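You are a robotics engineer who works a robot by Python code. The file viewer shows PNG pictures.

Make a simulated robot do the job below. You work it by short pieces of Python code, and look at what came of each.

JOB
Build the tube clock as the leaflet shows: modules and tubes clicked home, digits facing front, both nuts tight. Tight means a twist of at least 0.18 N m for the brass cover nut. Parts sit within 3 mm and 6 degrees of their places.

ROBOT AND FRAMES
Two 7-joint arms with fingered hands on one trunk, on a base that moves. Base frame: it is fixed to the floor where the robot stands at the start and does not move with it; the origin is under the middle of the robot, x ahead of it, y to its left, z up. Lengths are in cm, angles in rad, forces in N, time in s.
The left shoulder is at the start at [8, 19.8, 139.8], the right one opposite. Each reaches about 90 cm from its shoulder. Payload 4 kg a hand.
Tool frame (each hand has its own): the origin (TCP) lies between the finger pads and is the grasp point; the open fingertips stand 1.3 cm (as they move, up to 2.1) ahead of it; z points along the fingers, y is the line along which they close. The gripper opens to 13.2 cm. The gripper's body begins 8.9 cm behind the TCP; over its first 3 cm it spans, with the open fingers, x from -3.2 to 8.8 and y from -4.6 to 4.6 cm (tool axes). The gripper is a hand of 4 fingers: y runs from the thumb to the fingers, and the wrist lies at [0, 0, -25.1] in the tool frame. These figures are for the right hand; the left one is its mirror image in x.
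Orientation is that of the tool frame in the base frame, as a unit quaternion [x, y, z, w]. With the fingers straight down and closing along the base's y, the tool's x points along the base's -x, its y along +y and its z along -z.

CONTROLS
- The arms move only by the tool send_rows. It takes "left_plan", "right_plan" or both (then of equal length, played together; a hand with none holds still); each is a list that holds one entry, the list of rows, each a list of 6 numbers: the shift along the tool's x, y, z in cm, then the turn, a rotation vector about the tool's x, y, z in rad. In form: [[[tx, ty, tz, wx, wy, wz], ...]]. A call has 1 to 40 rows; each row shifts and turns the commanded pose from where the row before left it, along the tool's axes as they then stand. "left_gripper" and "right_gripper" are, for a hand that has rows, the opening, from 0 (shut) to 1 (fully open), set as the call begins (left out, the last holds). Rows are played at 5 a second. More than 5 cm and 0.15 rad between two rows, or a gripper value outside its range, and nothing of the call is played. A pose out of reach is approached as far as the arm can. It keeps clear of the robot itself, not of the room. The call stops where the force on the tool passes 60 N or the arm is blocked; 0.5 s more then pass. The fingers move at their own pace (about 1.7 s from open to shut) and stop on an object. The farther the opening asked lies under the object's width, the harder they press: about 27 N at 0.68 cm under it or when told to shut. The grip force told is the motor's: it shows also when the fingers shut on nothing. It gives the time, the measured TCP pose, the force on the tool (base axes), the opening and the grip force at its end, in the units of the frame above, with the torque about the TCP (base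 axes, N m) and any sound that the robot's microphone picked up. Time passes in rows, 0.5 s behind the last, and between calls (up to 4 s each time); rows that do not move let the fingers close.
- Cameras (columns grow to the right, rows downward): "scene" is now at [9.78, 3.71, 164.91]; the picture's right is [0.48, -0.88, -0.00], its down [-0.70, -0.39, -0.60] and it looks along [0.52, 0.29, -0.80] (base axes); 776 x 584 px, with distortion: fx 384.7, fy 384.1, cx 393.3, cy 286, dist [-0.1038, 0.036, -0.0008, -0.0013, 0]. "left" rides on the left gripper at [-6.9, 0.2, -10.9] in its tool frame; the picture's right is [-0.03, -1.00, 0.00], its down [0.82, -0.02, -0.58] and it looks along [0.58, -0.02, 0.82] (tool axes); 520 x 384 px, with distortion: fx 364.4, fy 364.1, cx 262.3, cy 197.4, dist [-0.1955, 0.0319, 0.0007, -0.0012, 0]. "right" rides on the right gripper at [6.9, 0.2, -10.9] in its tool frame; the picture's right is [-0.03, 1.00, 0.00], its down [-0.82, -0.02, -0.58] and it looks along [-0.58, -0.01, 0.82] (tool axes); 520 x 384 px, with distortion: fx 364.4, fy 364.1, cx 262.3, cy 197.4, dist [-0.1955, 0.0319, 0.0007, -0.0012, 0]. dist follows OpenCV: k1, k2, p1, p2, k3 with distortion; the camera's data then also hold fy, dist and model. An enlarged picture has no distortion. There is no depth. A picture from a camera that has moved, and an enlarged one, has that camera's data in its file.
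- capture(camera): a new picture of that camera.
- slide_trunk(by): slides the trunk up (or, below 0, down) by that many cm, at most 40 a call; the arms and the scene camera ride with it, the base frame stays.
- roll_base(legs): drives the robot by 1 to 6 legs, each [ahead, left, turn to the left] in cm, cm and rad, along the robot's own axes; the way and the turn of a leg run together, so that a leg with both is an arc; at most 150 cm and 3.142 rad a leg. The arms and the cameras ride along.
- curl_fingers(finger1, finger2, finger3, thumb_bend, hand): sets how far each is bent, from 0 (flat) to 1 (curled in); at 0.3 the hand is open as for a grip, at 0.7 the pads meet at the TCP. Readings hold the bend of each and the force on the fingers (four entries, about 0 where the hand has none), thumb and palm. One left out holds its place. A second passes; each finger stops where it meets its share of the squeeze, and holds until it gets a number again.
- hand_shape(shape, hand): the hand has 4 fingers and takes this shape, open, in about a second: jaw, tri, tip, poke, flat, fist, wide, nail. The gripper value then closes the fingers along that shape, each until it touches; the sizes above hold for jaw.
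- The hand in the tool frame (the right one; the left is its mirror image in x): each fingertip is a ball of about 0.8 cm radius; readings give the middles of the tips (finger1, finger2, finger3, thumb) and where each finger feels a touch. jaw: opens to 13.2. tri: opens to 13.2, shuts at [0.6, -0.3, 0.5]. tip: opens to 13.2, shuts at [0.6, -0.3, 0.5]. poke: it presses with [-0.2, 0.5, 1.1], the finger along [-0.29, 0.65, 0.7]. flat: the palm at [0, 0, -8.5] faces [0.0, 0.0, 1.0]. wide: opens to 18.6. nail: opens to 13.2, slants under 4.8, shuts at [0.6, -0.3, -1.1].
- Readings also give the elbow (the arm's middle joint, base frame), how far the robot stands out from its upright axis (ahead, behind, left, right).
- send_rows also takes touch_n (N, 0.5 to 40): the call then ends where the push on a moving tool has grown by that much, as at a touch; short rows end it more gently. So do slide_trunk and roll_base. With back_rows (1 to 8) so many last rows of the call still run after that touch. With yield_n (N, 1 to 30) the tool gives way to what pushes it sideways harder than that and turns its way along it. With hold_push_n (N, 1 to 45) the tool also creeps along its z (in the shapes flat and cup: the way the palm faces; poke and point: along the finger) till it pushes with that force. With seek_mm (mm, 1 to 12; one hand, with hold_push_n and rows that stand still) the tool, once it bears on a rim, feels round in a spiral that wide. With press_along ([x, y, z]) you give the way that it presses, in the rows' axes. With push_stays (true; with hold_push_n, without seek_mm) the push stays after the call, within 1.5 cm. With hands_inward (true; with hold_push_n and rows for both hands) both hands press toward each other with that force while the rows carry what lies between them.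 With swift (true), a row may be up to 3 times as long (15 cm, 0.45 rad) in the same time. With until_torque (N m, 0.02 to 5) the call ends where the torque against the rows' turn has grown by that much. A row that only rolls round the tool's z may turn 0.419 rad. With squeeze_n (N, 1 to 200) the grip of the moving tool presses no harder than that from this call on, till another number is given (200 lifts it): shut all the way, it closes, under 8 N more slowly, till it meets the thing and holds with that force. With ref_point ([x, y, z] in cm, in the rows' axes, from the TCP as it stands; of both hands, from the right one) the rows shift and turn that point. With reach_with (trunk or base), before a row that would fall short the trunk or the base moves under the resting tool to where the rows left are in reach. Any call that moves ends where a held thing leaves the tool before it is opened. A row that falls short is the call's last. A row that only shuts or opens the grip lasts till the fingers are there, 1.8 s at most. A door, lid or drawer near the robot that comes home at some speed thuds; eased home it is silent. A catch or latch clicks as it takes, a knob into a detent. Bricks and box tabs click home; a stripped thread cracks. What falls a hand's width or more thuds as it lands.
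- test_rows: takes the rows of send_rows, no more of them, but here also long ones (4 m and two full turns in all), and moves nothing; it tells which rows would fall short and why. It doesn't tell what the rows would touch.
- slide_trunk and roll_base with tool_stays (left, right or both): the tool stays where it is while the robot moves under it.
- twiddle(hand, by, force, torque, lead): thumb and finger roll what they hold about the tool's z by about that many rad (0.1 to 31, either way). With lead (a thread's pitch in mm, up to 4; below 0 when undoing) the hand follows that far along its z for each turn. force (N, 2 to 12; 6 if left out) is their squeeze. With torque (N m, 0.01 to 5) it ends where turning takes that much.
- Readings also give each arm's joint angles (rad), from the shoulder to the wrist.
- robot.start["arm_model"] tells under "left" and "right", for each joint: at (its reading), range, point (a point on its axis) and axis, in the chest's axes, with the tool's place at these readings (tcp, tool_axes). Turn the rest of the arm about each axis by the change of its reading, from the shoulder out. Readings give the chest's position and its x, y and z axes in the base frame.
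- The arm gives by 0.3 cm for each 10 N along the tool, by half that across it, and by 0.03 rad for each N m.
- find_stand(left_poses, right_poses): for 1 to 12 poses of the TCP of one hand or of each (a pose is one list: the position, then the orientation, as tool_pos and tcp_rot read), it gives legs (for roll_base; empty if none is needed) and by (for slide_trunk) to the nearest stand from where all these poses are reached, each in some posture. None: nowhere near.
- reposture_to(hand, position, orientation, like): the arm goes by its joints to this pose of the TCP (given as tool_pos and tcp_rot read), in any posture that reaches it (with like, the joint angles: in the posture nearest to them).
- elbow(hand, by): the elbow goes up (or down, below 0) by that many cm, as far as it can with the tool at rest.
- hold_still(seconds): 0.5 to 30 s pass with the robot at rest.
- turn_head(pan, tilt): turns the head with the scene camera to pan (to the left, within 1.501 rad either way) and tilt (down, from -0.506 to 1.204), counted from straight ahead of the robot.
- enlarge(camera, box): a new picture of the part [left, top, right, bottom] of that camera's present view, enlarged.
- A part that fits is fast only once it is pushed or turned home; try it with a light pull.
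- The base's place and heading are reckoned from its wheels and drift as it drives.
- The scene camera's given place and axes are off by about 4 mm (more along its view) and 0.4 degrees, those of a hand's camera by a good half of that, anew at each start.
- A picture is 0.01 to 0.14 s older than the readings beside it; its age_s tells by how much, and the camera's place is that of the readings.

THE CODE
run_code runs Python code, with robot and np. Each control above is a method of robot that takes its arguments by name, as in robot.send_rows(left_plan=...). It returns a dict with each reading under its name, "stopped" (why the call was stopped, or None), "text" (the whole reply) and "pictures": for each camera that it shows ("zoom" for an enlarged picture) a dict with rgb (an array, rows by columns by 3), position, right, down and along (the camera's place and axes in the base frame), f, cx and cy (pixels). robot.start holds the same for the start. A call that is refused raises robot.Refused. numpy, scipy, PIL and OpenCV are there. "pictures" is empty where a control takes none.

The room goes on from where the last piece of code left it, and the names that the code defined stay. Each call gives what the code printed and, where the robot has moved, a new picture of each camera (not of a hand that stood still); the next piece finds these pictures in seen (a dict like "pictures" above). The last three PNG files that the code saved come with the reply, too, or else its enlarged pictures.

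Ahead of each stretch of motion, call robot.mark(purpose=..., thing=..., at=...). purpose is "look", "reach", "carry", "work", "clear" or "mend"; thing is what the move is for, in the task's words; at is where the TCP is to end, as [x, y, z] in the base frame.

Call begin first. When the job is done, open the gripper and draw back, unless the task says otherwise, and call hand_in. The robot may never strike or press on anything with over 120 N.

Request:
begin()

```text
The code runs in /workdir/runs/start0.
clock: 0.0
left_tool_pos: [38.12, 34.2, 102.07]
left_tcp_rot: [0.001, 1.0, 0.001, 0.0]
left_wrist_force: [-1.0, -0.6, 0.6]
left_torque: [0.02, 0.0, 0.02]
left_width: 13.19
left_gripper_force: 0.1
left_shape: jaw
left_bend: [0.3, 0.3, 0.3, 0.3]
left_finger forces: [0.0, 0.0, 0.1, 0.0, 0.0, 0.0]
left_fingertips: [[-1.75, 7.45, 0.53], [1.82, 7.47, 0.51], [1.79, -7.43, 0.53], [-1.77, -7.4, 0.47]]
left_joint angles: [0.449, -0.714, 1.536, 1.169, 1.091, -2.634, 2.213]
left_elbow: [11.5, 21.08, 118.32]
right_tool_pos: [45.75, -4.14, 102.18]
right_tcp_rot: [0.0, 1.0, 0.0, 0.001]
right_wrist_force: [-0.1, -1.0, 0.1]
right_torque: [0.01, 0.03, 0.02]
right_width: 13.21
right_gripper_force: 0.1
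right_shape: jaw
right_bend: [0.3, 0.3, 0.3, 0.3]
right_finger forces: [0.0, 0.0, 0.0, 0.0, 0.0, 0.0]
right_fingertips: [[1.81, 7.4, 0.43], [-1.74, 7.39, 0.59], [-1.78, -7.45, 0.41], [1.8, -7.4, 0.55]]
right_joint angles: [-0.393, -0.215, 1.143, 1.133, 1.847, 2.861, 0.668]
right_elbow: [19.2, -15.38, 116.36]
trunk travel left (down, up): [-80.7, 3.3]
robot x, y, heading: [-0.34, 0.04, -0.002]
stands out: [51.8, 27.5, 42.5, 28.6]
chest position: [0.28, 0.11, 139.75]
chest axes: [[1.0, 0.0, -0.0015], [0.0, 1.0, -0.0006], [0.0015, 0.0006, 1.0]]
head pan, tilt: [0.504, 0.93]
at 0 s; pictures: scene, right, left
```

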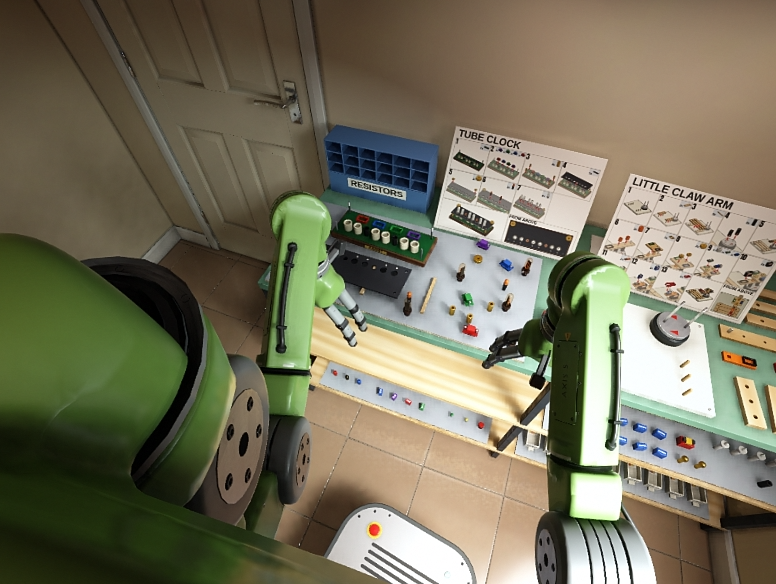

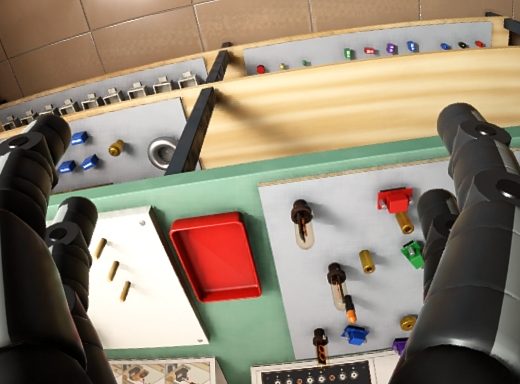

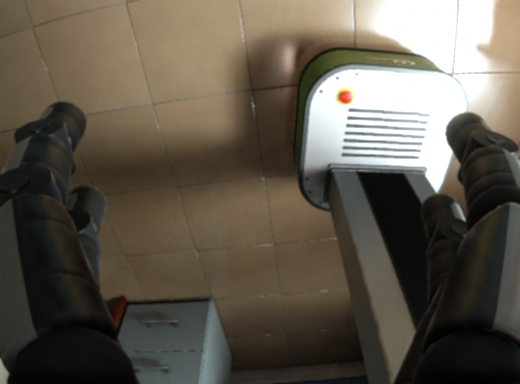

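```python
from PIL import Image
import cv2
def save(p,name):
    Image.fromarray(p['rgb']).save(name)
r=robot.enlarge(camera='scene',box=[430,115,620,270]); z=r['pictures']['zoom']; print(z['rgb'].shape, {k:v for k,v in z.items() if k!='rgb'}); save(z,'a.png')
r=robot.enlarge(camera='scene',box=[310,190,450,310]); save(r['pictures']['zoom'],'b.png')
r=robot.enlarge(camera='scene',box=[395,225,545,350]); save(r['pictures']['zoom'],'c.png')
print(r['text'])
print(robot.start.keys())
print(robot.start['arm_model'])
```

```text
(584, 776, 3) {'position': array([  9.78,   3.71, 164.91]), 'right': array([ 4.837e-01, -8.753e-01, -2.000e-04]), 'down': array([-0.7028, -0.3882, -0.5962]), 'along': array([ 0.5217,  0.2885, -0.8028]), 'f': 1367.4, 'cx': -102.2, 'cy': 640.5, 'age_s': 0.112}
4.57 times; it has an f, cx and cy of its own
dict_keys(['stopped', 'text', 'clock', 'left_tool_pos', 'left_tcp_rot', 'left_wrist_force', 'left_torque', 'left_width', 'left_gripper_force', 'left_shape', 'left_bend', 'left_finger forces', 'left_fingertips', 'left_joint angles', 'left_elbow', 'right_tool_pos', 'right_tcp_rot', 'right_wrist_force', 'right_torque', 'right_width', 'right_gripper_force', 'right_shape', 'right_bend', 'right_finger forces', 'right_fingertips', 'right_joint angles', 'right_elbow', 'trunk travel left (down, up)', 'robot x, y, heading', 'stands out', 'chest position', 'chest axes', 'head pan, tilt', 'pictures', 'arm_model'])
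{'left': {'at': [0.44838, -0.71401, 1.53519, 1.16885, 1.09101, -2.6337, 2.2129], 'range': [[-1.8675, 1.8675], [-1.15192, 2.16421], [-0.45379, 1.65806], [0.03491, 2.56563], [-2.86234, 2.86234], [-2.86234, 2.86234], [-3.00197, 3.00197]], 'point': [[7.77, 19.66, 10.04], [7.78, 19.66, 0.04], [-2.11, 14.9, -12.67], [11.19, 21.3, -21.45], [20.55, 25.8, -20.75], [37.62, 34.01, -12.28], [37.64, 34.03, -19.28]], 'axis': [[-0.0015, -0.0006, 1.0], [0.4335, -0.9012, 0.0001], [0.4335, -0.9012, 0.0001], [0.4335, -0.9012, 0.0001], [-0.8225, -0.3957, -0.4085], [-0.5209, -0.6941, 0.4969], [-0.0029, -0.0025, 1.0]], 'slides': [False, False, False, False, False, False, False], 'tcp': [37.69, 34.08, -37.41], 'tool_axes': [[-1.0, 0.0012, -0.0029], [0.0012, 1.0, 0.0025], [0.0029, 0.0025, -1.0]]}, 'right': {'at': [-0.39305, -0.21433, 1.14337, 1.13202, 1.84621, 2.86077, 0.66864], 'range': [[-1.8675, 1.8675], [-1.15192, 2.16421], [-0.45379, 1.65806], [0.03491, 2.56563], [-2.86234, 2.86234], [-2.86234, 2.86234], [-3.00197, 3.00197]], 'point': [[7.77, -19.85, 10.02], [7.78, -19.84, 0.01], [4.51, -21.2, -16.4], [18.94, -15.21, -23.54], [28.46, -11.27, -22.1], [45.35, -4.26, -12.3], [45.37, -4.26, -19.3]], 'axis': [[0.0015, 0.0006, -1.0], [0.3831, -0.9237, 0.0], [0.3831, -0.9237, 0.0], [0.3831, -0.9237, 0.0], [0.8141, 0.3376, 0.4725], [0.6807, 0.5371, -0.4981], [0.0023, 0.0008, -1.0]], 'slides': [False, False, False, False, False, False, False], 'tcp': [45.41, -4.24, -37.44], 'tool_axes': [[-1.0, 0.0001, -0.0023], [0.0001, 1.0, 0.0008], [0.0023, 0.0008, -1.0]]}}
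at 0 s; pictures: a.png, b.png, c.png
```

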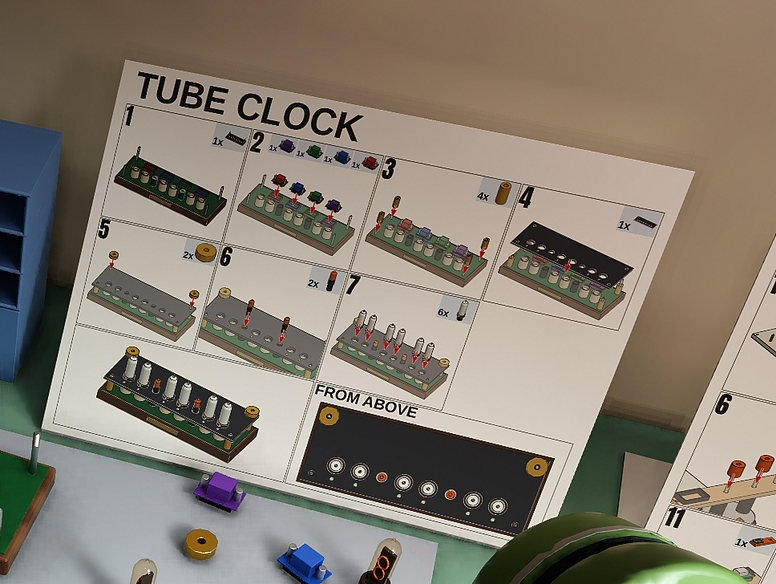

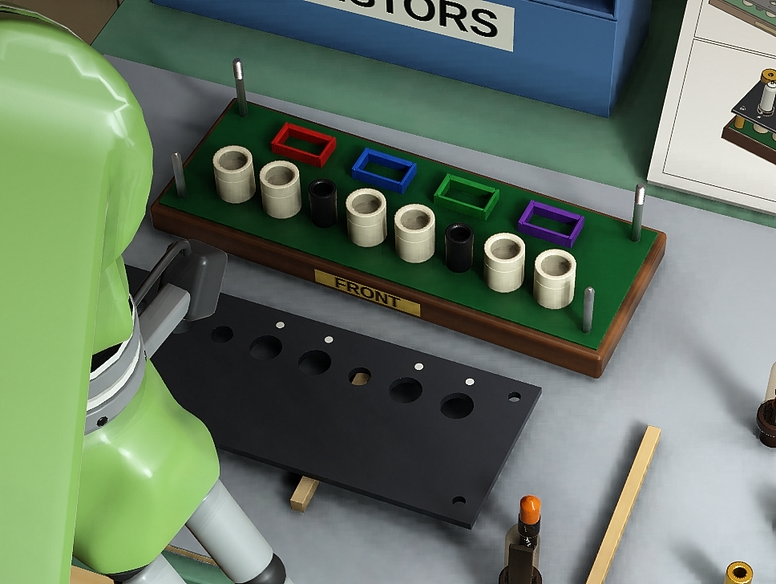

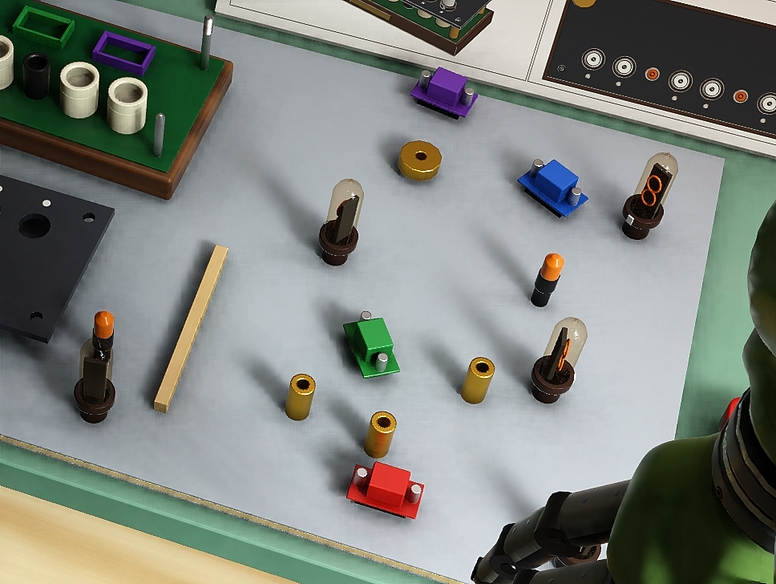

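```python
def zoom(cam,box,name=None):
    r=robot.enlarge(camera=cam,box=[int(round(b)) for b in box]); z=r['pictures']['zoom']
    if name: save(z,name)
    return z
za=zoom('scene',[445,135,545,210],'a.png')
zb=zoom('scene',[510,150,610,225],'b.png')
zc=zoom('scene',[438,180,588,260],'c.png')
```

```text
at 0 s; pictures: a.png, b.png, c.png
```

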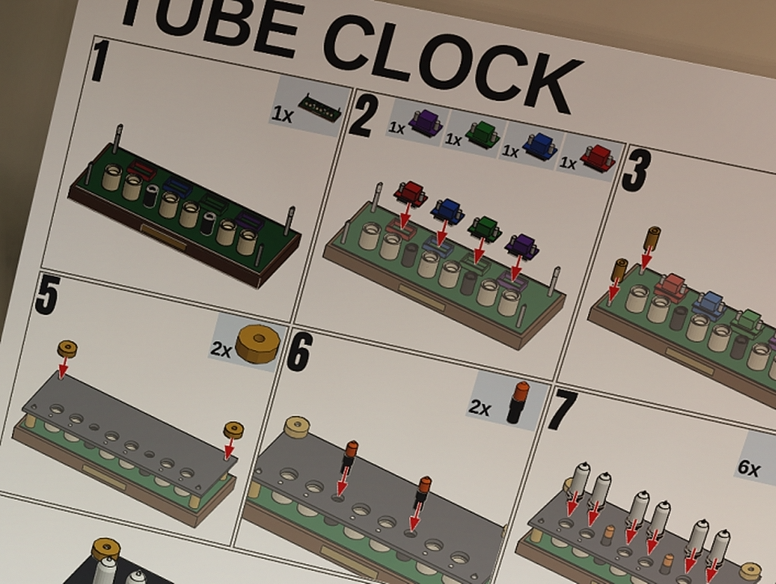

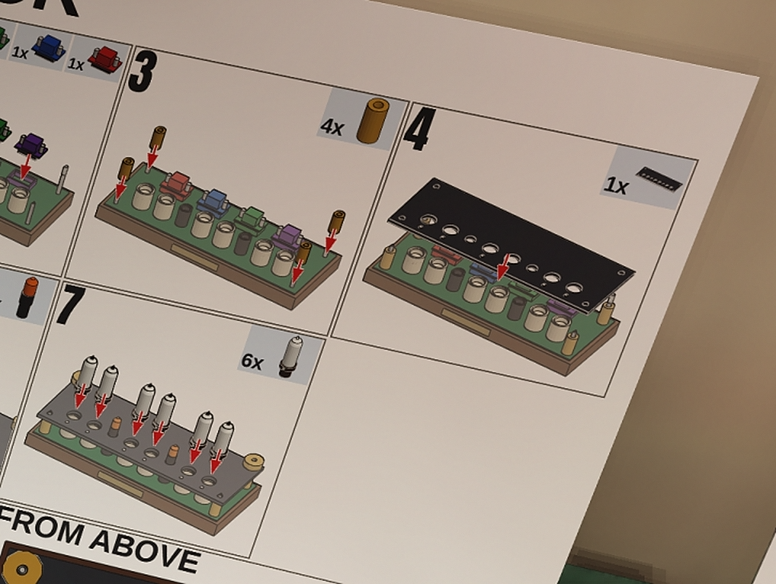

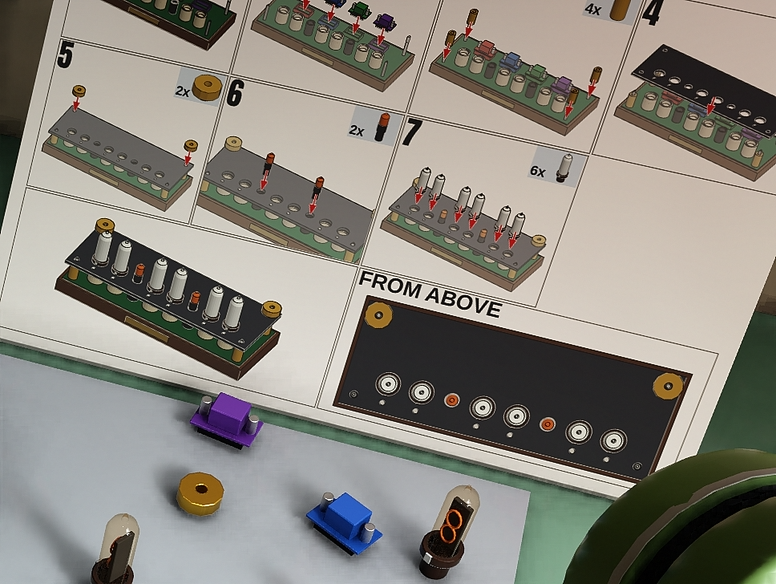

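```python
S0=robot.capture(camera='scene')['pictures']['scene']; R0=robot.capture(camera='right')['pictures']['right']; L0=robot.capture(camera='left')['pictures']['left']
print({k:v for k,v in S0.items() if k!='rgb'})
print({k:v for k,v in R0.items() if k!='rgb'})
zr=zoom('right',[240,150,500,384],'a.png')
zl=zoom('scene',[240,170,400,330],'b.png')
zq=zoom('scene',[440,270,600,400],'c.png')
print({k:v for k,v in zr.items() if k!='rgb'})
```

```text
{'position': array([  9.78,   3.71, 164.91]), 'right': array([ 4.837e-01, -8.753e-01, -2.000e-04]), 'down': array([-0.7028, -0.3882, -0.5962]), 'along': array([ 0.5217,  0.2885, -0.8028]), 'f': 384.7, 'cx': 393.3, 'cy': 286.0, 'fy': 384.1, 'dist': array([-0.1038,  0.036 , -0.0008, -0.0013,  0.    ]), 'model': 'radial', 'age_s': 0.112}
{'position': array([ 38.75,  -3.8 , 113.2 ]), 'right': array([ 0.0257,  0.9997, -0.0013]), 'down': array([ 0.8167, -0.0203,  0.5767]), 'along': array([ 0.5765, -0.0158, -0.817 ]), 'f': 364.4, 'cx': 262.3, 'cy': 197.4, 'fy': 364.1, 'dist': array([-0.1955,  0.0319,  0.0007, -0.0012,  0.    ]), 'model': 'radial', 'age_s': 0.114}
{'position': array([ 38.75,  -3.8 , 113.2 ]), 'right': array([ 0.0257,  0.9997, -0.0013]), 'down': array([ 0.8167, -0.0203,  0.5767]), 'along': array([ 0.5765, -0.0158, -0.817 ]), 'f': 509.8, 'cx': 77.5, 'cy': 73.7, 'age_s': 0.114}
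at 0 s; pictures: a.png, b.png, c.png
```

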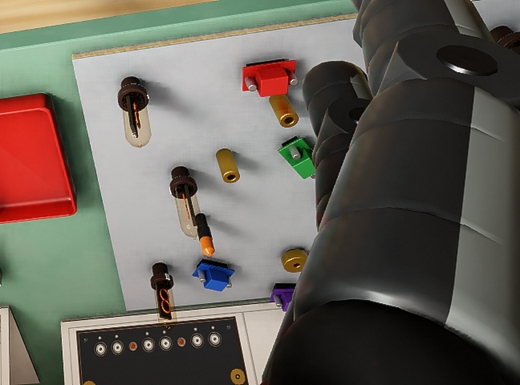

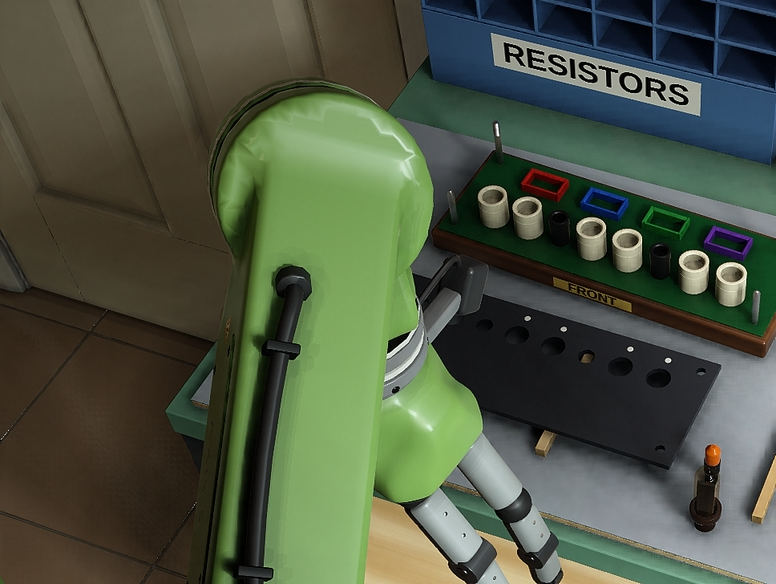

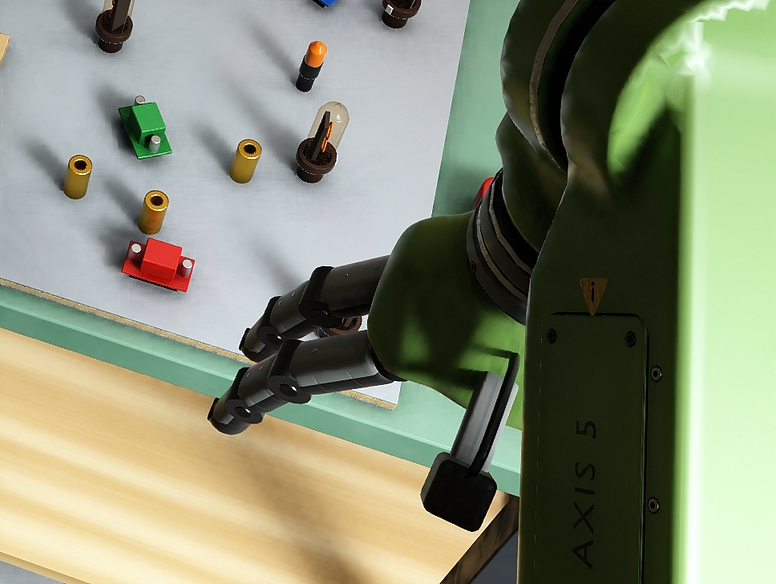

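```python
from scipy.spatial.transform import Rotation as Rot
np.set_printoptions(precision=3,suppress=True,linewidth=150)
def ray(p,u,v):
    if 'dist' in p and p['dist'] is not None:
        K=np.array([[p['f'],0,p['cx']],[0,p.get('fy',p['f']),p['cy']],[0,0,1.]])
        xy=cv2.undistortPointsIter(np.array([[[u,v]]],float),K,np.array(p['dist'],float),None,None,(cv2.TERM_CRITERIA_COUNT|cv2.TERM_CRITERIA_EPS,50,1e-9))[0,0]
    else: xy=np.array([(u-p['cx'])/p['f'],(v-p['cy'])/p['f']])
    d=np.array(p['right'])*xy[0]+np.array(p['down'])*xy[1]+np.array(p['along'])
    return np.array(p['position'],float),d/np.linalg.norm(d)
def onz(p,u,v,z):
    o,d=ray(p,u,v); return o+d*(z-o[2])/d[2]
def proj(p,X):
    X=np.atleast_2d(np.array(X,float))-np.array(p['position'])
    R=np.array([p['right'],p['down'],p['along']],float)
    c=np.linalg.solve(R.T,X.T).T
    x=c[:,0]/c[:,2]; y=c[:,1]/c[:,2]
    if 'dist' in p and p['dist'] is not None:
        k1,k2,p1,p2,k3=p['dist']; r2=x*x+y*y; s=1+k1*r2+k2*r2**2+k3*r2**3
        x,y=x*s+2*p1*x*y+p2*(r2+2*x*x), y*s+p1*(r2+2*y*y)+2*p2*x*y
    return np.squeeze(np.c_[x*p['f']+p['cx'],y*p.get('fy',p['f'])+p['cy']])
def tri(*obs):
    A=np.zeros((3,3));b=np.zeros(3);rs=[]
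    for p,u,v in obs:
        o,d=ray(p,u,v);M=np.eye(3)-np.outer(d,d);A+=M;b+=M@o;rs.append((o,M))
    X=np.linalg.solve(A,b)
    return X,[round(float(np.linalg.norm(M@(X-o))),2) for o,M in rs]
z1=zoom('scene',[425,280,525,355],'a.png')
z2=zoom('right',[345,175,435,243],'b.png')
z3=zoom('right',[250,170,380,266],'c.png')
```

```text
at 0 s; pictures: a.png, b.png, c.png
```

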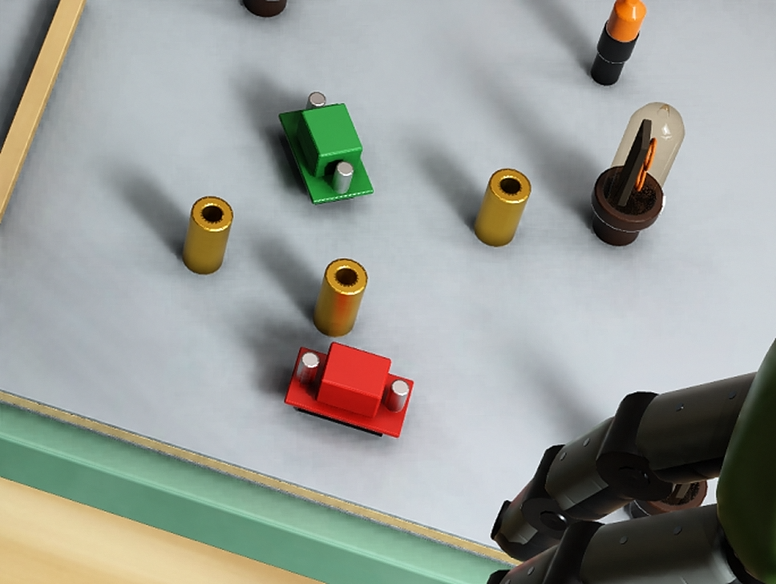

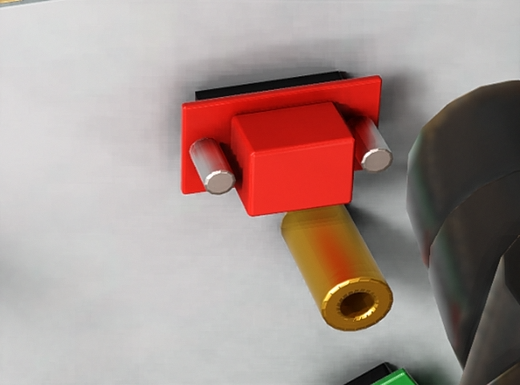

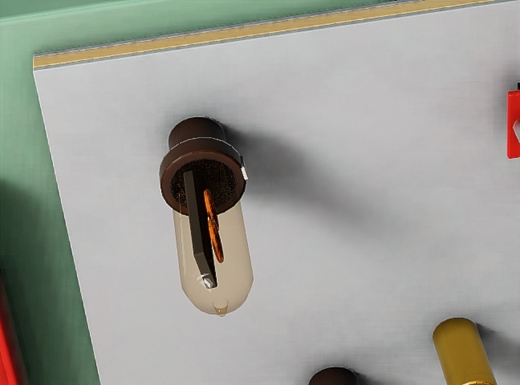

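```python
print('spacer top',tri((z1,345.5,276),(z2,357,303)))
print('cap L',tri((z1,310,359),(z2,377,159)))
print('cap R',tri((z1,400,388),(z2,219,182)))
print('pcb near L',tri((z1,285,402),(z2,380,77)))
print('pcb near R',tri((z1,399,437),(z2,182,104)))
print('pcb far R',tri((z1,414,380),(z2,182,193)))
print('block', tri((z1,331,343),(z2,351,203)),tri((z1,391,360),(z2,250,216)),tri((z1,381,398),(z2,251,153)),tri((z1,319,380),(z2,353,141)))
print('mat corner',tri((zq,393,405),(z3,34,70)))
```

```text
spacer top (array([63.907, 11.502, 83.776]), [0.23, 0.23])
cap L (array([60.804, 11.4  , 83.165]), [0.22, 0.22])
cap R (array([61.15 ,  8.422, 83.298]), [0.25, 0.25])
pcb near L (array([59.686, 11.617, 81.962]), [0.24, 0.24])
pcb near R (array([60.228,  7.881, 81.995]), [0.23, 0.23])
pcb far R (array([62.352,  8.207, 82.114]), [0.22, 0.22])
block (array([61.549, 10.98 , 83.485]), [0.28, 0.28]) (array([61.763,  9.036, 83.619]), [0.24, 0.24]) (array([60.369,  8.825, 83.479]), [0.22, 0.22]) (array([60.27 , 10.833, 83.194]), [0.28, 0.28])
mat corner (array([58.404, -4.502, 83.197]), [0.3, 0.3])
at 0 s; pictures: none, as the robot has not moved
```

```python
def topview(p,z,x0,x1,y0,y1,s=10,name=None,grid=5):
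    # image up = +x, left = +y
    H=int((x1-x0)*s);W=int((y1-y0)*s)
    xs=x1-(np.arange(H)+.5)/s; ys=y1-(np.arange(W)+.5)/s
    X,Y=np.meshgrid(xs,ys,indexing='ij')
    uv=proj(p,np.c_[X.ravel(),Y.ravel(),np.full(X.size,z)]).reshape(H,W,2).astype(np.float32)
    im=cv2.remap(p['rgb'],uv[...,0],uv[...,1],cv2.INTER_CUBIC)
    if grid:
        for x in np.arange(np.ceil(x0/grid)*grid,x1,grid):
            r=int((x1-x)*s); cv2.line(im,(0,r),(8,r),(255,255,0),1); cv2.putText(im,'%g'%x,(10,r+4),0,0.4,(255,255,0),1)
        for y in np.arange(np.ceil(y0/grid)*grid,y1,grid):
            c=int((y1-y)*s); cv2.line(im,(c,0),(c,8),(255,255,0),1); cv2.putText(im,'%g'%y,(c-8,20),0,0.4,(255,255,0),1)
    if name: Image.fromarray(im).save(name)
    return im
zw=zoom('scene',[250,150,600,413])
topview(zw,81.3,45,105,-15,80,s=11,name='a.png')
# floor things
for nm,uv in dict(basefront=(372,503),basefront2=(420,522),leg=(494,455)).items():
    print(nm,onz(S0,*uv,0),onz(S0,*uv,25))
```

```text
basefront [21.781 19.676  0.   ] [19.961 17.255 25.   ]
basefront2 [24.791  0.477  0.   ] [22.515  0.967 25.   ]
leg [ 61.119 -15.219   0.   ] [ 53.336 -12.349  25.   ]
at 0 s; pictures: a.png
```

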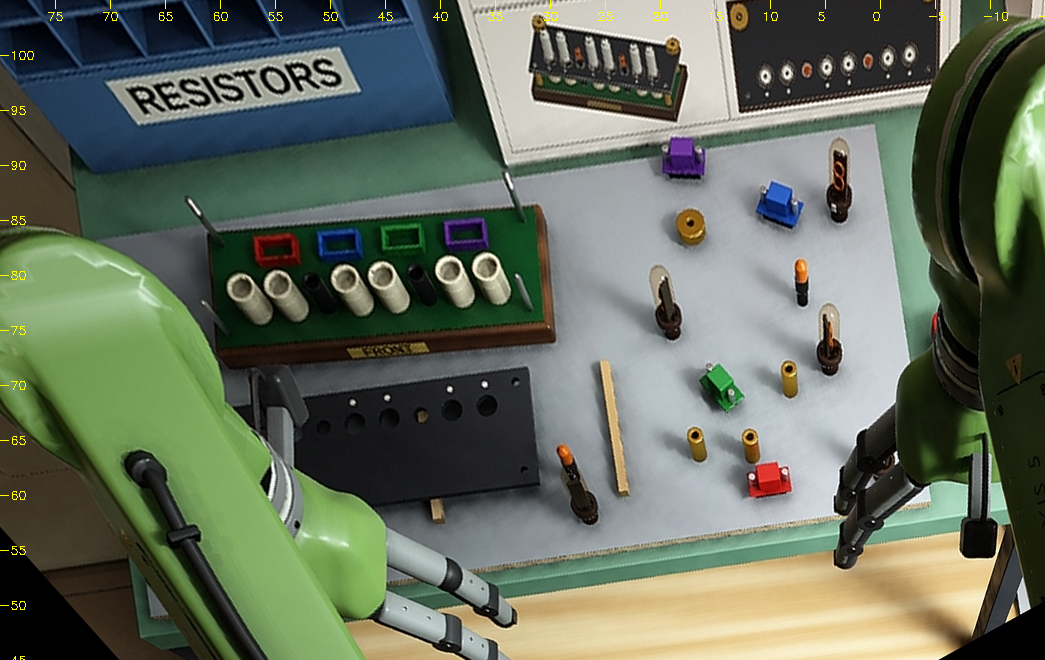

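```python
y1=zoom('scene',[290,330,560,533],'a.png')
y2=zoom('right',[170,0,520,200],'b.png')
y3=zoom('left',[280,30,480,180],'c.png')
```

```text
at 0 s; pictures: a.png, b.png, c.png
```

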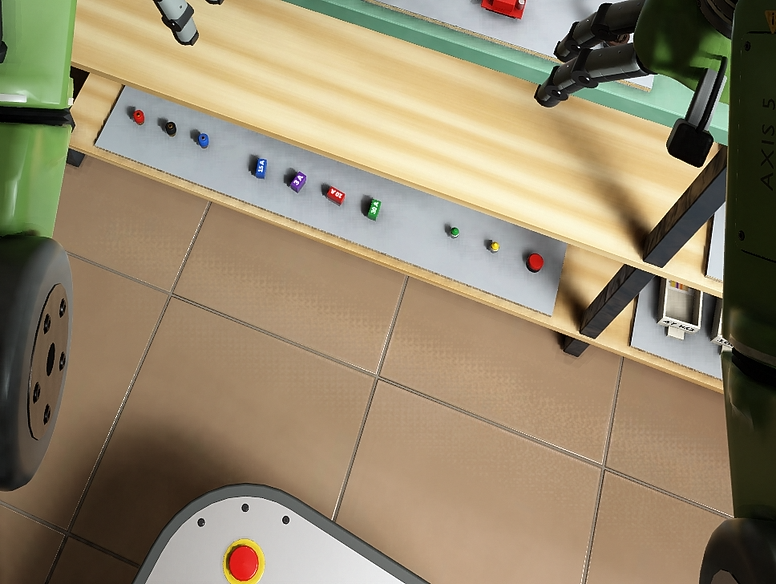

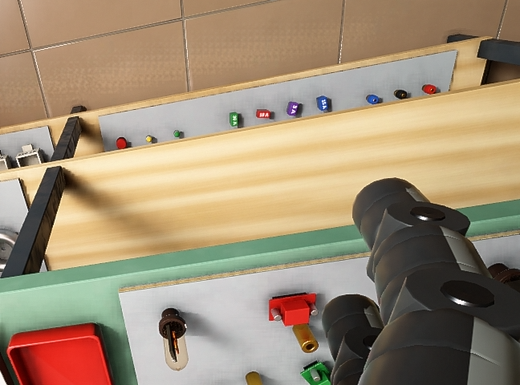

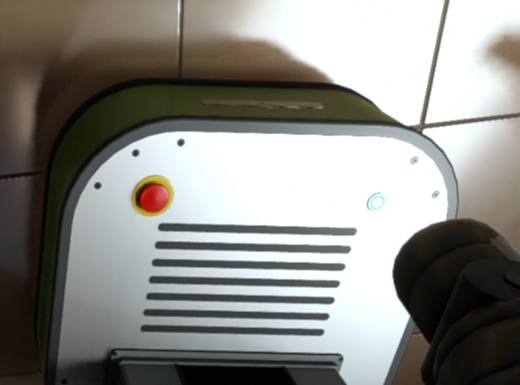

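```python
print('low mat corner R',tri((y1,552,316),(y2,99,116)))
print('low mat corner L',tri((y1,94,146),(y2,457,50)))
print('red',tri((y1,535,262),(y2,122,144)))
print('leg at mid shelf',tri((y1,644,260),(y2,62,166)))
print('leg at low shelf',tri((y1,580,333),(y2,80,117)))
print('estop',tri((y1,244,562),(y3,154,198)))
print('dots',tri((y1,286,520),(y3,181,143)),tri((y1,201,522),(y3,98,186)))
for uv in [(190,79),(280,80),(330,85)]: print('base low edge',onz(y3,*uv,3),onz(y3,*uv,8))
for uv in [(200,119),(280,120),(330,121)]: print('base top edge',onz(y3,*uv,25))
print('tile',tri((y1,377,376),(y2,182,17)))
```

```text
low mat corner R (array([ 62.351, -10.26 ,   4.757]), [0.23, 0.23])
low mat corner L (array([50.27 , 62.497,  9.635]), [0.48, 0.48])
red (array([68.792, -5.246,  4.122]), [0.29, 0.29])
leg at mid shelf (array([ 63.203, -15.016,  37.085]), [0.1, 0.1])
leg at low shelf (array([ 63.268, -15.024,   1.118]), [0.3, 0.3])
estop (array([13.749, 12.465, 24.598]), [0.16, 0.16])
dots (array([19.686, 10.305, 23.854]), [0.17, 0.17]) (array([14.714, 18.863, 23.872]), [0.19, 0.19])
base low edge [22.057  4.804  3.   ] [23.095  6.149  8.   ]
base low edge [22.2   -6.869  3.   ] [23.231 -4.993  8.   ]
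base low edge [ 21.741 -13.517   3.   ] [ 22.792 -11.339   8.   ]
base top edge [22.664  8.92  25.   ]
base top edge [22.754  0.383 25.   ]
base top edge [22.773 -4.969 25.   ]
tile (array([44.32 ,  8.812, -4.124]), [0.02, 0.02])
at 0 s; pictures: none, as the robot has not moved
```

```python
from scipy.optimize import least_squares
n_=np.array([0.989,0.147]);t_=np.array([-0.147,0.989])
for nm,uv,z in [('foot R',(570,354),0),('foot L',(76,165),0),('lowshelf edge',(600,345),9),('lowshelf edge',(300,240),9),('lowshelf edge',(90,153),9),('mid',(640,267),42),('mid',(80,66),42),('top',(640,112),80.5),('top',(360,12),80.5)]:
    P=onz(y1,*uv,z); print(nm,P,round(P[:2]@n_,1),round(P[:2]@t_,1))
print('corner',onz(S0,178,240,0),onz(S0,155,260,0))
AM=robot.start['arm_model']
def fk(hand,q,full=False):
    m=AM[hand]; R=np.eye(3); t=np.zeros(3); pts=[]
    for i in range(7):
        a=np.array(m['axis'][i]);a=a/np.linalg.norm(a);p=np.array(m['point'][i])
        pts.append(R@p+t)
        Ri=Rot.from_rotvec(a*(q[i]-m['at'][i])).as_matrix()
        t=t+R@(p-Ri@p); R=R@Ri
    P=R@np.array(m['tcp'])+t; A=R@np.array(m['tool_axes']).T
    return (P,A,np.array(pts)) if full else (P,A)
def Rdown(yaw):  # yaw 0: tool x=-X, y=+Y
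    return Rot.from_rotvec([0,0,yaw]).as_matrix()@np.diag([-1.,1,-1])
def ik(hand,P,A,q0,w=0.02):
    lo,hi=np.array(AM[hand]['range']).T
    q0=np.clip(q0,lo+1e-3,hi-1e-3)
    def f(q):
        p,a=fk(hand,q); return np.r_[p-P,20*Rot.from_matrix(a@A.T).as_rotvec(),w*(q-q0)]
    s=least_squares(f,q0,bounds=(lo,hi)); return s.x,np.linalg.norm(s.fun[:6])
qR=np.array(robot.start['right_joint angles'])
for dz in (-55,-50,-45,-40,-35,-30,-25):
    out=[]
    for d in (18,22,26,30,35,45,55,58,60,62,64):
        q,e=ik('right',np.array([7.78+d,-19.84,dz]),Rdown(0),qR); out.append('%d:%.1f'%(d,e))
    print(dz,out)
```

```text
foot R [ 60.063 -15.143   0.   ] 57.2 -23.8
foot L [48.176 66.531  0.   ] 57.4 58.7
lowshelf edge [ 60.496 -17.42    9.   ] 57.3 -26.1
lowshelf edge [52.86  26.786  9.   ] 56.2 18.7
lowshelf edge [48.743 62.334  9.   ] 57.4 54.5
mid [ 60.153 -14.231  42.   ] 57.4 -22.9
mid [49.591 58.069 42.   ] 57.6 50.1
top [57.233 -4.523 80.5  ] 55.9 -12.9
top [54.282 21.443 80.5  ] 56.8 13.2
corner [ 84.272 193.88    0.   ] [ 66.223 193.765   0.   ]
-55 ['18:0.0', '22:0.0', '26:0.0', '30:0.0', '35:0.0', '45:0.0', '55:0.0', '58:0.4', '60:1.6', '62:2.8', '64:4.0']
-50 ['18:0.0', '22:0.0', '26:0.0', '30:0.0', '35:0.0', '45:0.0', '55:0.0', '58:0.0', '60:0.2', '62:1.4', '64:2.6']
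-45 ['18:0.0', '22:0.0', '26:0.0', '30:0.0', '35:0.0', '45:0.0', '55:0.0', '58:0.0', '60:0.0', '62:0.3', '64:1.5']
-40 ['18:0.0', '22:0.0', '26:0.0', '30:0.0', '35:0.0', '45:0.0', '55:0.0', '58:0.0', '60:0.0', '62:0.0', '64:0.6']
-35 ['18:1.4', '22:0.4', '26:0.0', '30:0.0', '35:0.0', '45:0.0', '55:0.0', '58:0.0', '60:0.0', '62:0.0', '64:0.0']
-30 ['18:4.3', '22:3.5', '26:2.1', '30:2.3', '35:1.9', '45:0.0', '55:0.0', '58:0.0', '60:0.0', '62:0.0', '64:0.0']
-25 ['18:7.1', '22:6.4', '26:4.9', '30:5.1', '35:4.8', '45:0.4', '55:0.0', '58:0.0', '60:0.0', '62:0.0', '64:0.0']
at 0 s; pictures: none, as the robot has not moved
```

```python
th=0.148; tgt=np.array([22.2,43.7])-np.array([-0.34,0.04])
c,s=np.cos(-0.002+th/2),np.sin(-0.002+th/2)
leg=np.array([[c,s],[-s,c]])@tgt/(np.sin(th/2)/(th/2))
print(leg)
robot.mark(purpose='reach',thing='tube clock parts',at=[68.5,46.3,102.2])
r=robot.roll_base(legs=[[float(leg[0]),float(leg[1]),th]])
print(r['text'])
r=robot.turn_head(pan=-0.2,tilt=0.98)
print(r['stopped'])
```

```text
[25.646 41.964]
clock: 4.1
left_tool_pos: [55.51, 82.95, 102.14]
left_tcp_rot: [-0.072, 0.997, 0.0, -0.001]
left_wrist_force: [0.2, 0.4, 0.5]
left_torque: [0.02, 0.03, 0.0]
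left_width: 13.19
left_gripper_force: 0.1
left_shape: jaw
left_bend: [0.3, 0.3, 0.3, 0.3]
left_finger forces: [0.1, 0.1, 0.0, 0.1, 0.1, 0.0]
left_fingertips: [[-1.75, 7.45, 0.53], [1.82, 7.47, 0.51], [1.79, -7.43, 0.53], [-1.77, -7.4, 0.47]]
left_joint angles: [0.449, -0.696, 1.517, 1.189, 1.136, -2.688, 2.258]
left_elbow: [31.04, 66.32, 117.79]
right_tool_pos: [68.52, 46.16, 102.08]
right_tcp_rot: [-0.074, 0.997, -0.001, -0.002]
right_wrist_force: [0.7, 0.3, -0.2]
right_torque: [0.0, 0.0, 0.01]
right_width: 13.21
right_gripper_force: 0.1
right_shape: jaw
right_bend: [0.3, 0.3, 0.3, 0.3]
right_finger forces: [0.1, 0.1, 0.1, 0.1, 0.1, 0.0]
right_fingertips: [[1.81, 7.4, 0.43], [-1.74, 7.39, 0.59], [-1.78, -7.45, 0.41], [1.8, -7.4, 0.55]]
right_joint angles: [-0.393, -0.218, 1.168, 1.114, 1.836, 2.871, 0.66]
right_elbow: [43.81, 31.23, 116.25]
trunk travel left (down, up): [-80.3, 3.7]
robot x, y, heading: [22.46, 43.35, 0.144]
stands out: [52.0, 27.5, 42.6, 28.4]
chest position: [23.02, 43.69, 139.37]
chest axes: [[0.9893, 0.1456, -0.0023], [-0.1456, 0.9893, -0.0015], [0.002, 0.0018, 1.0]]
head pan, tilt: [0.504, 0.93]
None
at 6 s; pictures: scene, right, left
```

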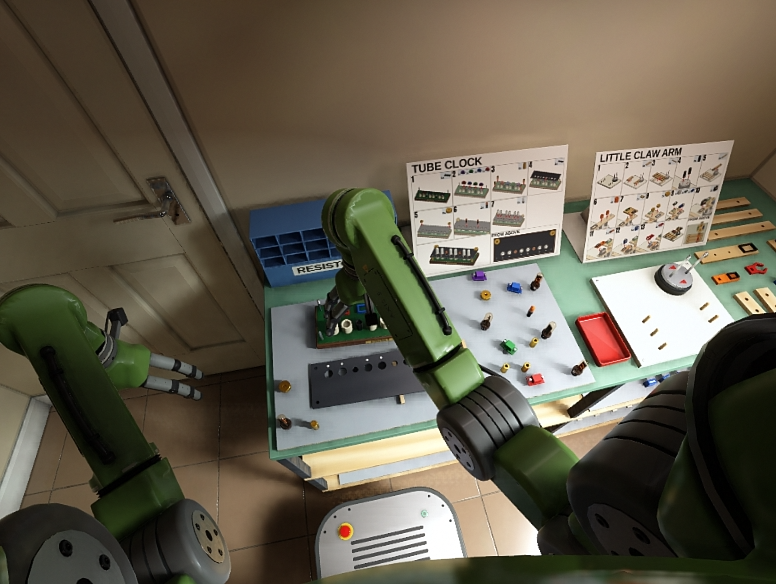

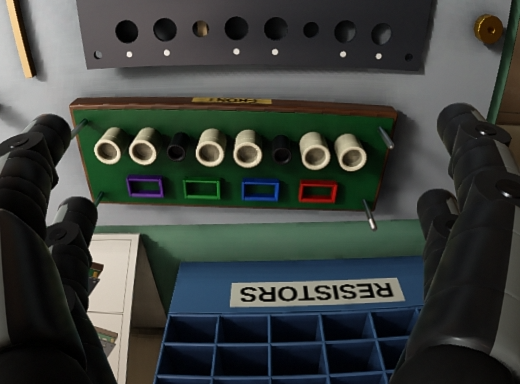

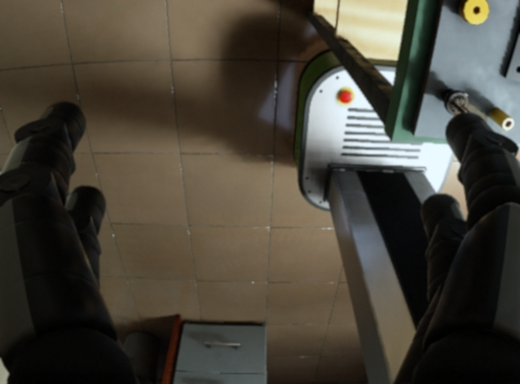

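```python
S1=robot.capture(camera='scene')['pictures']['scene']; R1=robot.capture(camera='right')['pictures']['right']; L1=robot.capture(camera='left')['pictures']['left']
st1=robot.capture(camera='scene')
print(st1.keys())
s1a=zoom('scene',[262,330,432,458],'a.png')
s1b=zoom('scene',[450,262,620,390],'b.png')
r1a=zoom('right',[60,0,260,150],'c.png')
```

```text
dict_keys(['stopped', 'text', 'taken', 'pictures'])
at 6 s; pictures: a.png, b.png, c.png
```

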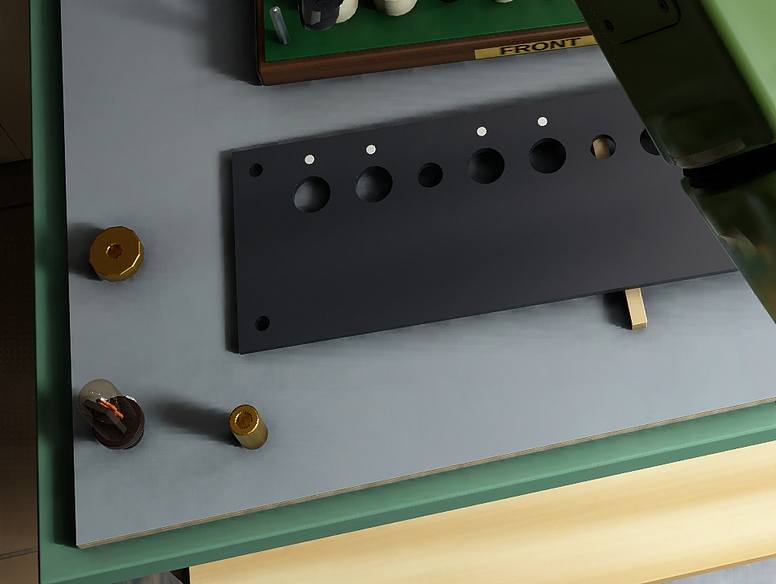

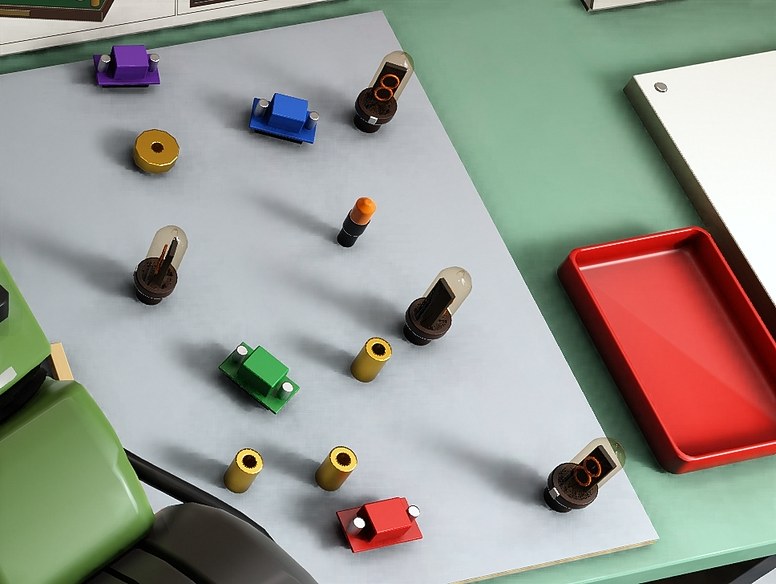

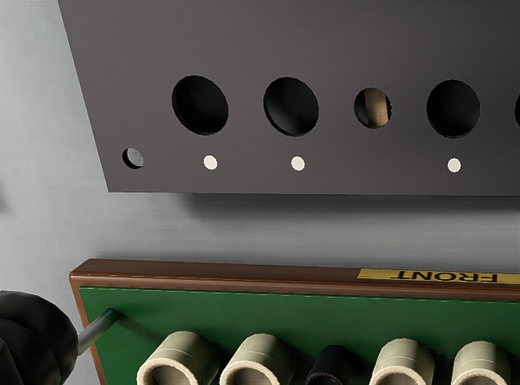

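```python
import time
t0=time.time()
r1b=zoom('right',[60,90,240,223],'a.png')
r1c=zoom('right',[230,95,410,235],'b.png')
r1d=zoom('right',[260,0,520,130],'c.png')
print(time.time()-t0)
for z in (r1b,r1c,r1d): print(z['rgb'].shape,z['f'],z['cx'],z['cy'])
print(R1['position'],R1['right'],R1['down'],R1['along'])
```

```text
3.033942699432373
(385, 520, 3) 956.0 578.6 310.8
(385, 520, 3) 953.6 98.8 283.1
(385, 520, 3) 586.2 3.5 397.8
[ 61.81  45.38 113.13] [-0.12   0.993 -0.002] [0.811 0.099 0.576] [ 0.572  0.068 -0.817]
at 6 s; pictures: a.png, b.png, c.png
```

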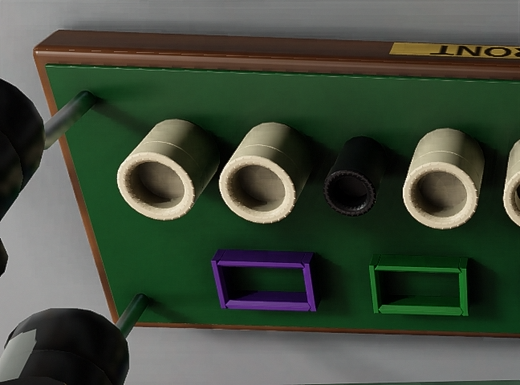

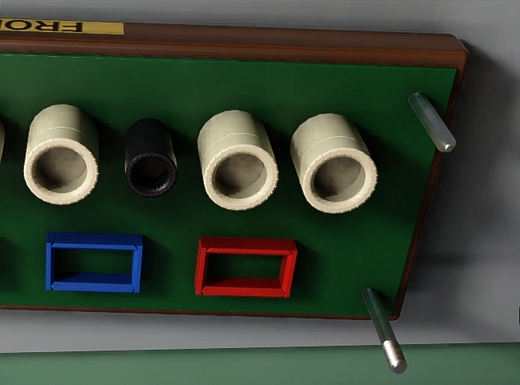

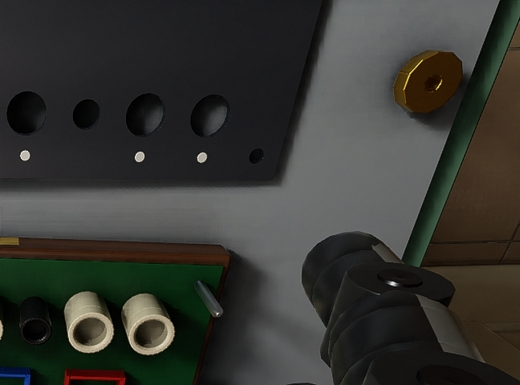

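```python
l1a=zoom('left',[400,0,520,140],'a.png')
print('nut',tri((s1a,115,249),(r1d,434,83),(L1,477,12)))
print('nut S,R',tri((s1a,115,249),(r1d,434,83)))
print('spacer',tri((s1a,245,418),(L1,508,123)))
print('dots',tri((s1a,309,159.5),(r1d,202,157.5)),tri((s1a,371,149.5),(r1d,139.5,157)))
print('S0-S1 spacer',tri((z1,345.5,276),(s1b,343,459)),tri((z1,510,185),(s1b,379,349)),tri((z1,212,213),(s1b,249,461)))
print('S0-S1 matcorner',tri((zq,393,405),(s1b,657,540)))
```

```text
nut (array([62.882, 65.821, 82.268]), [0.26, 0.25, 0.12])
nut S,R (array([63.103, 66.307, 81.287]), [0.08, 0.08])
spacer (array([54.036, 58.715, 83.343]), [0.21, 0.21])
dots (array([68.158, 57.015, 79.262]), [0.05, 0.05]) (array([68.641, 53.725, 78.939]), [0.01, 0.01])
S0-S1 spacer (array([63.855, 11.598, 83.495]), [0.02, 0.02]) (array([69.86 ,  8.124, 83.529]), [0.02, 0.02]) (array([64.023, 16.436, 83.474]), [0.02, 0.02])
S0-S1 matcorner (array([59.628, -4.55 , 80.761]), [0.04, 0.04])
at 6 s; pictures: a.png
```

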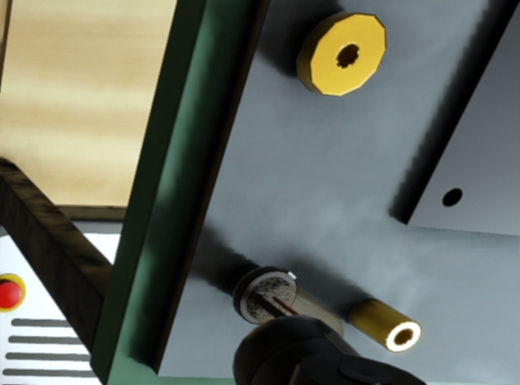

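```python
print('red caps',tri((z1,310,359),(s1b,358,523)),tri((z1,400,388),(s1b,413,511)))
print('green caps',tri((z1,317,99),(s1b,242,351)),tri((z1,344,168),(s1b,287,386)))
print('red block',tri((z1,331,343),(s1b,364,505)),tri((z1,391,360),(s1b,403,498)),tri((z1,381,398),(s1b,414,522)),tri((z1,319,380),(s1b,375,530)))
print('blue caps',onz(s1b,264,103,82.85),onz(s1b,314,116,82.85))
print('purple caps',onz(s1b,104,59,82.85),onz(s1b,153,58,82.85))
for zz in (83.3,):
  for nm,z,pts in [('purple',r1b,[(213,259),(308,263),(316,311),(221,309)]),('green',r1b,[(370,265),(467,268),(468,316),(374,313)]),('blue',r1c,[(46,244),(141,247),(139,293),(46,290)]),('red',r1c,[(197,249),(296,251),(290,296),(195,295)])]:
    P=np.array([onz(z,*p,zz) for p in pts]); print(nm,P.mean(0),np.linalg.norm(P[1]-P[0]),np.linalg.norm(P[2]-P[1]))
s1c=zoom('scene',[465,265,545,325],'a.png')
s1d=zoom('scene',[490,330,590,400],'b.png')
```

```text
red caps (array([60.676, 11.469, 82.949]), [0.01, 0.01]) (array([61.137,  8.51 , 82.894]), [0.02, 0.02])
green caps (array([70.431, 15.246, 82.955]), [0.0, 0.0]) (array([68.251, 13.325, 82.938]), [0.04, 0.04])
red block (array([61.452, 11.058, 83.213]), [0.04, 0.04]) (array([61.611,  9.101, 83.498]), [0.04, 0.04]) (array([60.348,  8.846, 83.289]), [0.11, 0.11]) (array([60.101, 10.851, 83.129]), [0.11, 0.11])
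blue caps [86.352 10.383 82.85 ] [85.276  7.649 82.85 ]
purple caps [90.049 19.298 82.85 ] [89.961 16.332 82.85 ]
purple [82.981 36.035 83.3  ] 3.472869855026281 2.1671876031719304
green [82.501 41.821 83.3  ] 3.5773170398845755 2.1845723877701833
blue [82.057 47.566 83.3  ] 3.539177876378703 2.112994589010975
red [81.553 53.298 83.3  ] 3.704959390160642 2.0769519329075394
at 6 s; pictures: a.png, b.png
```

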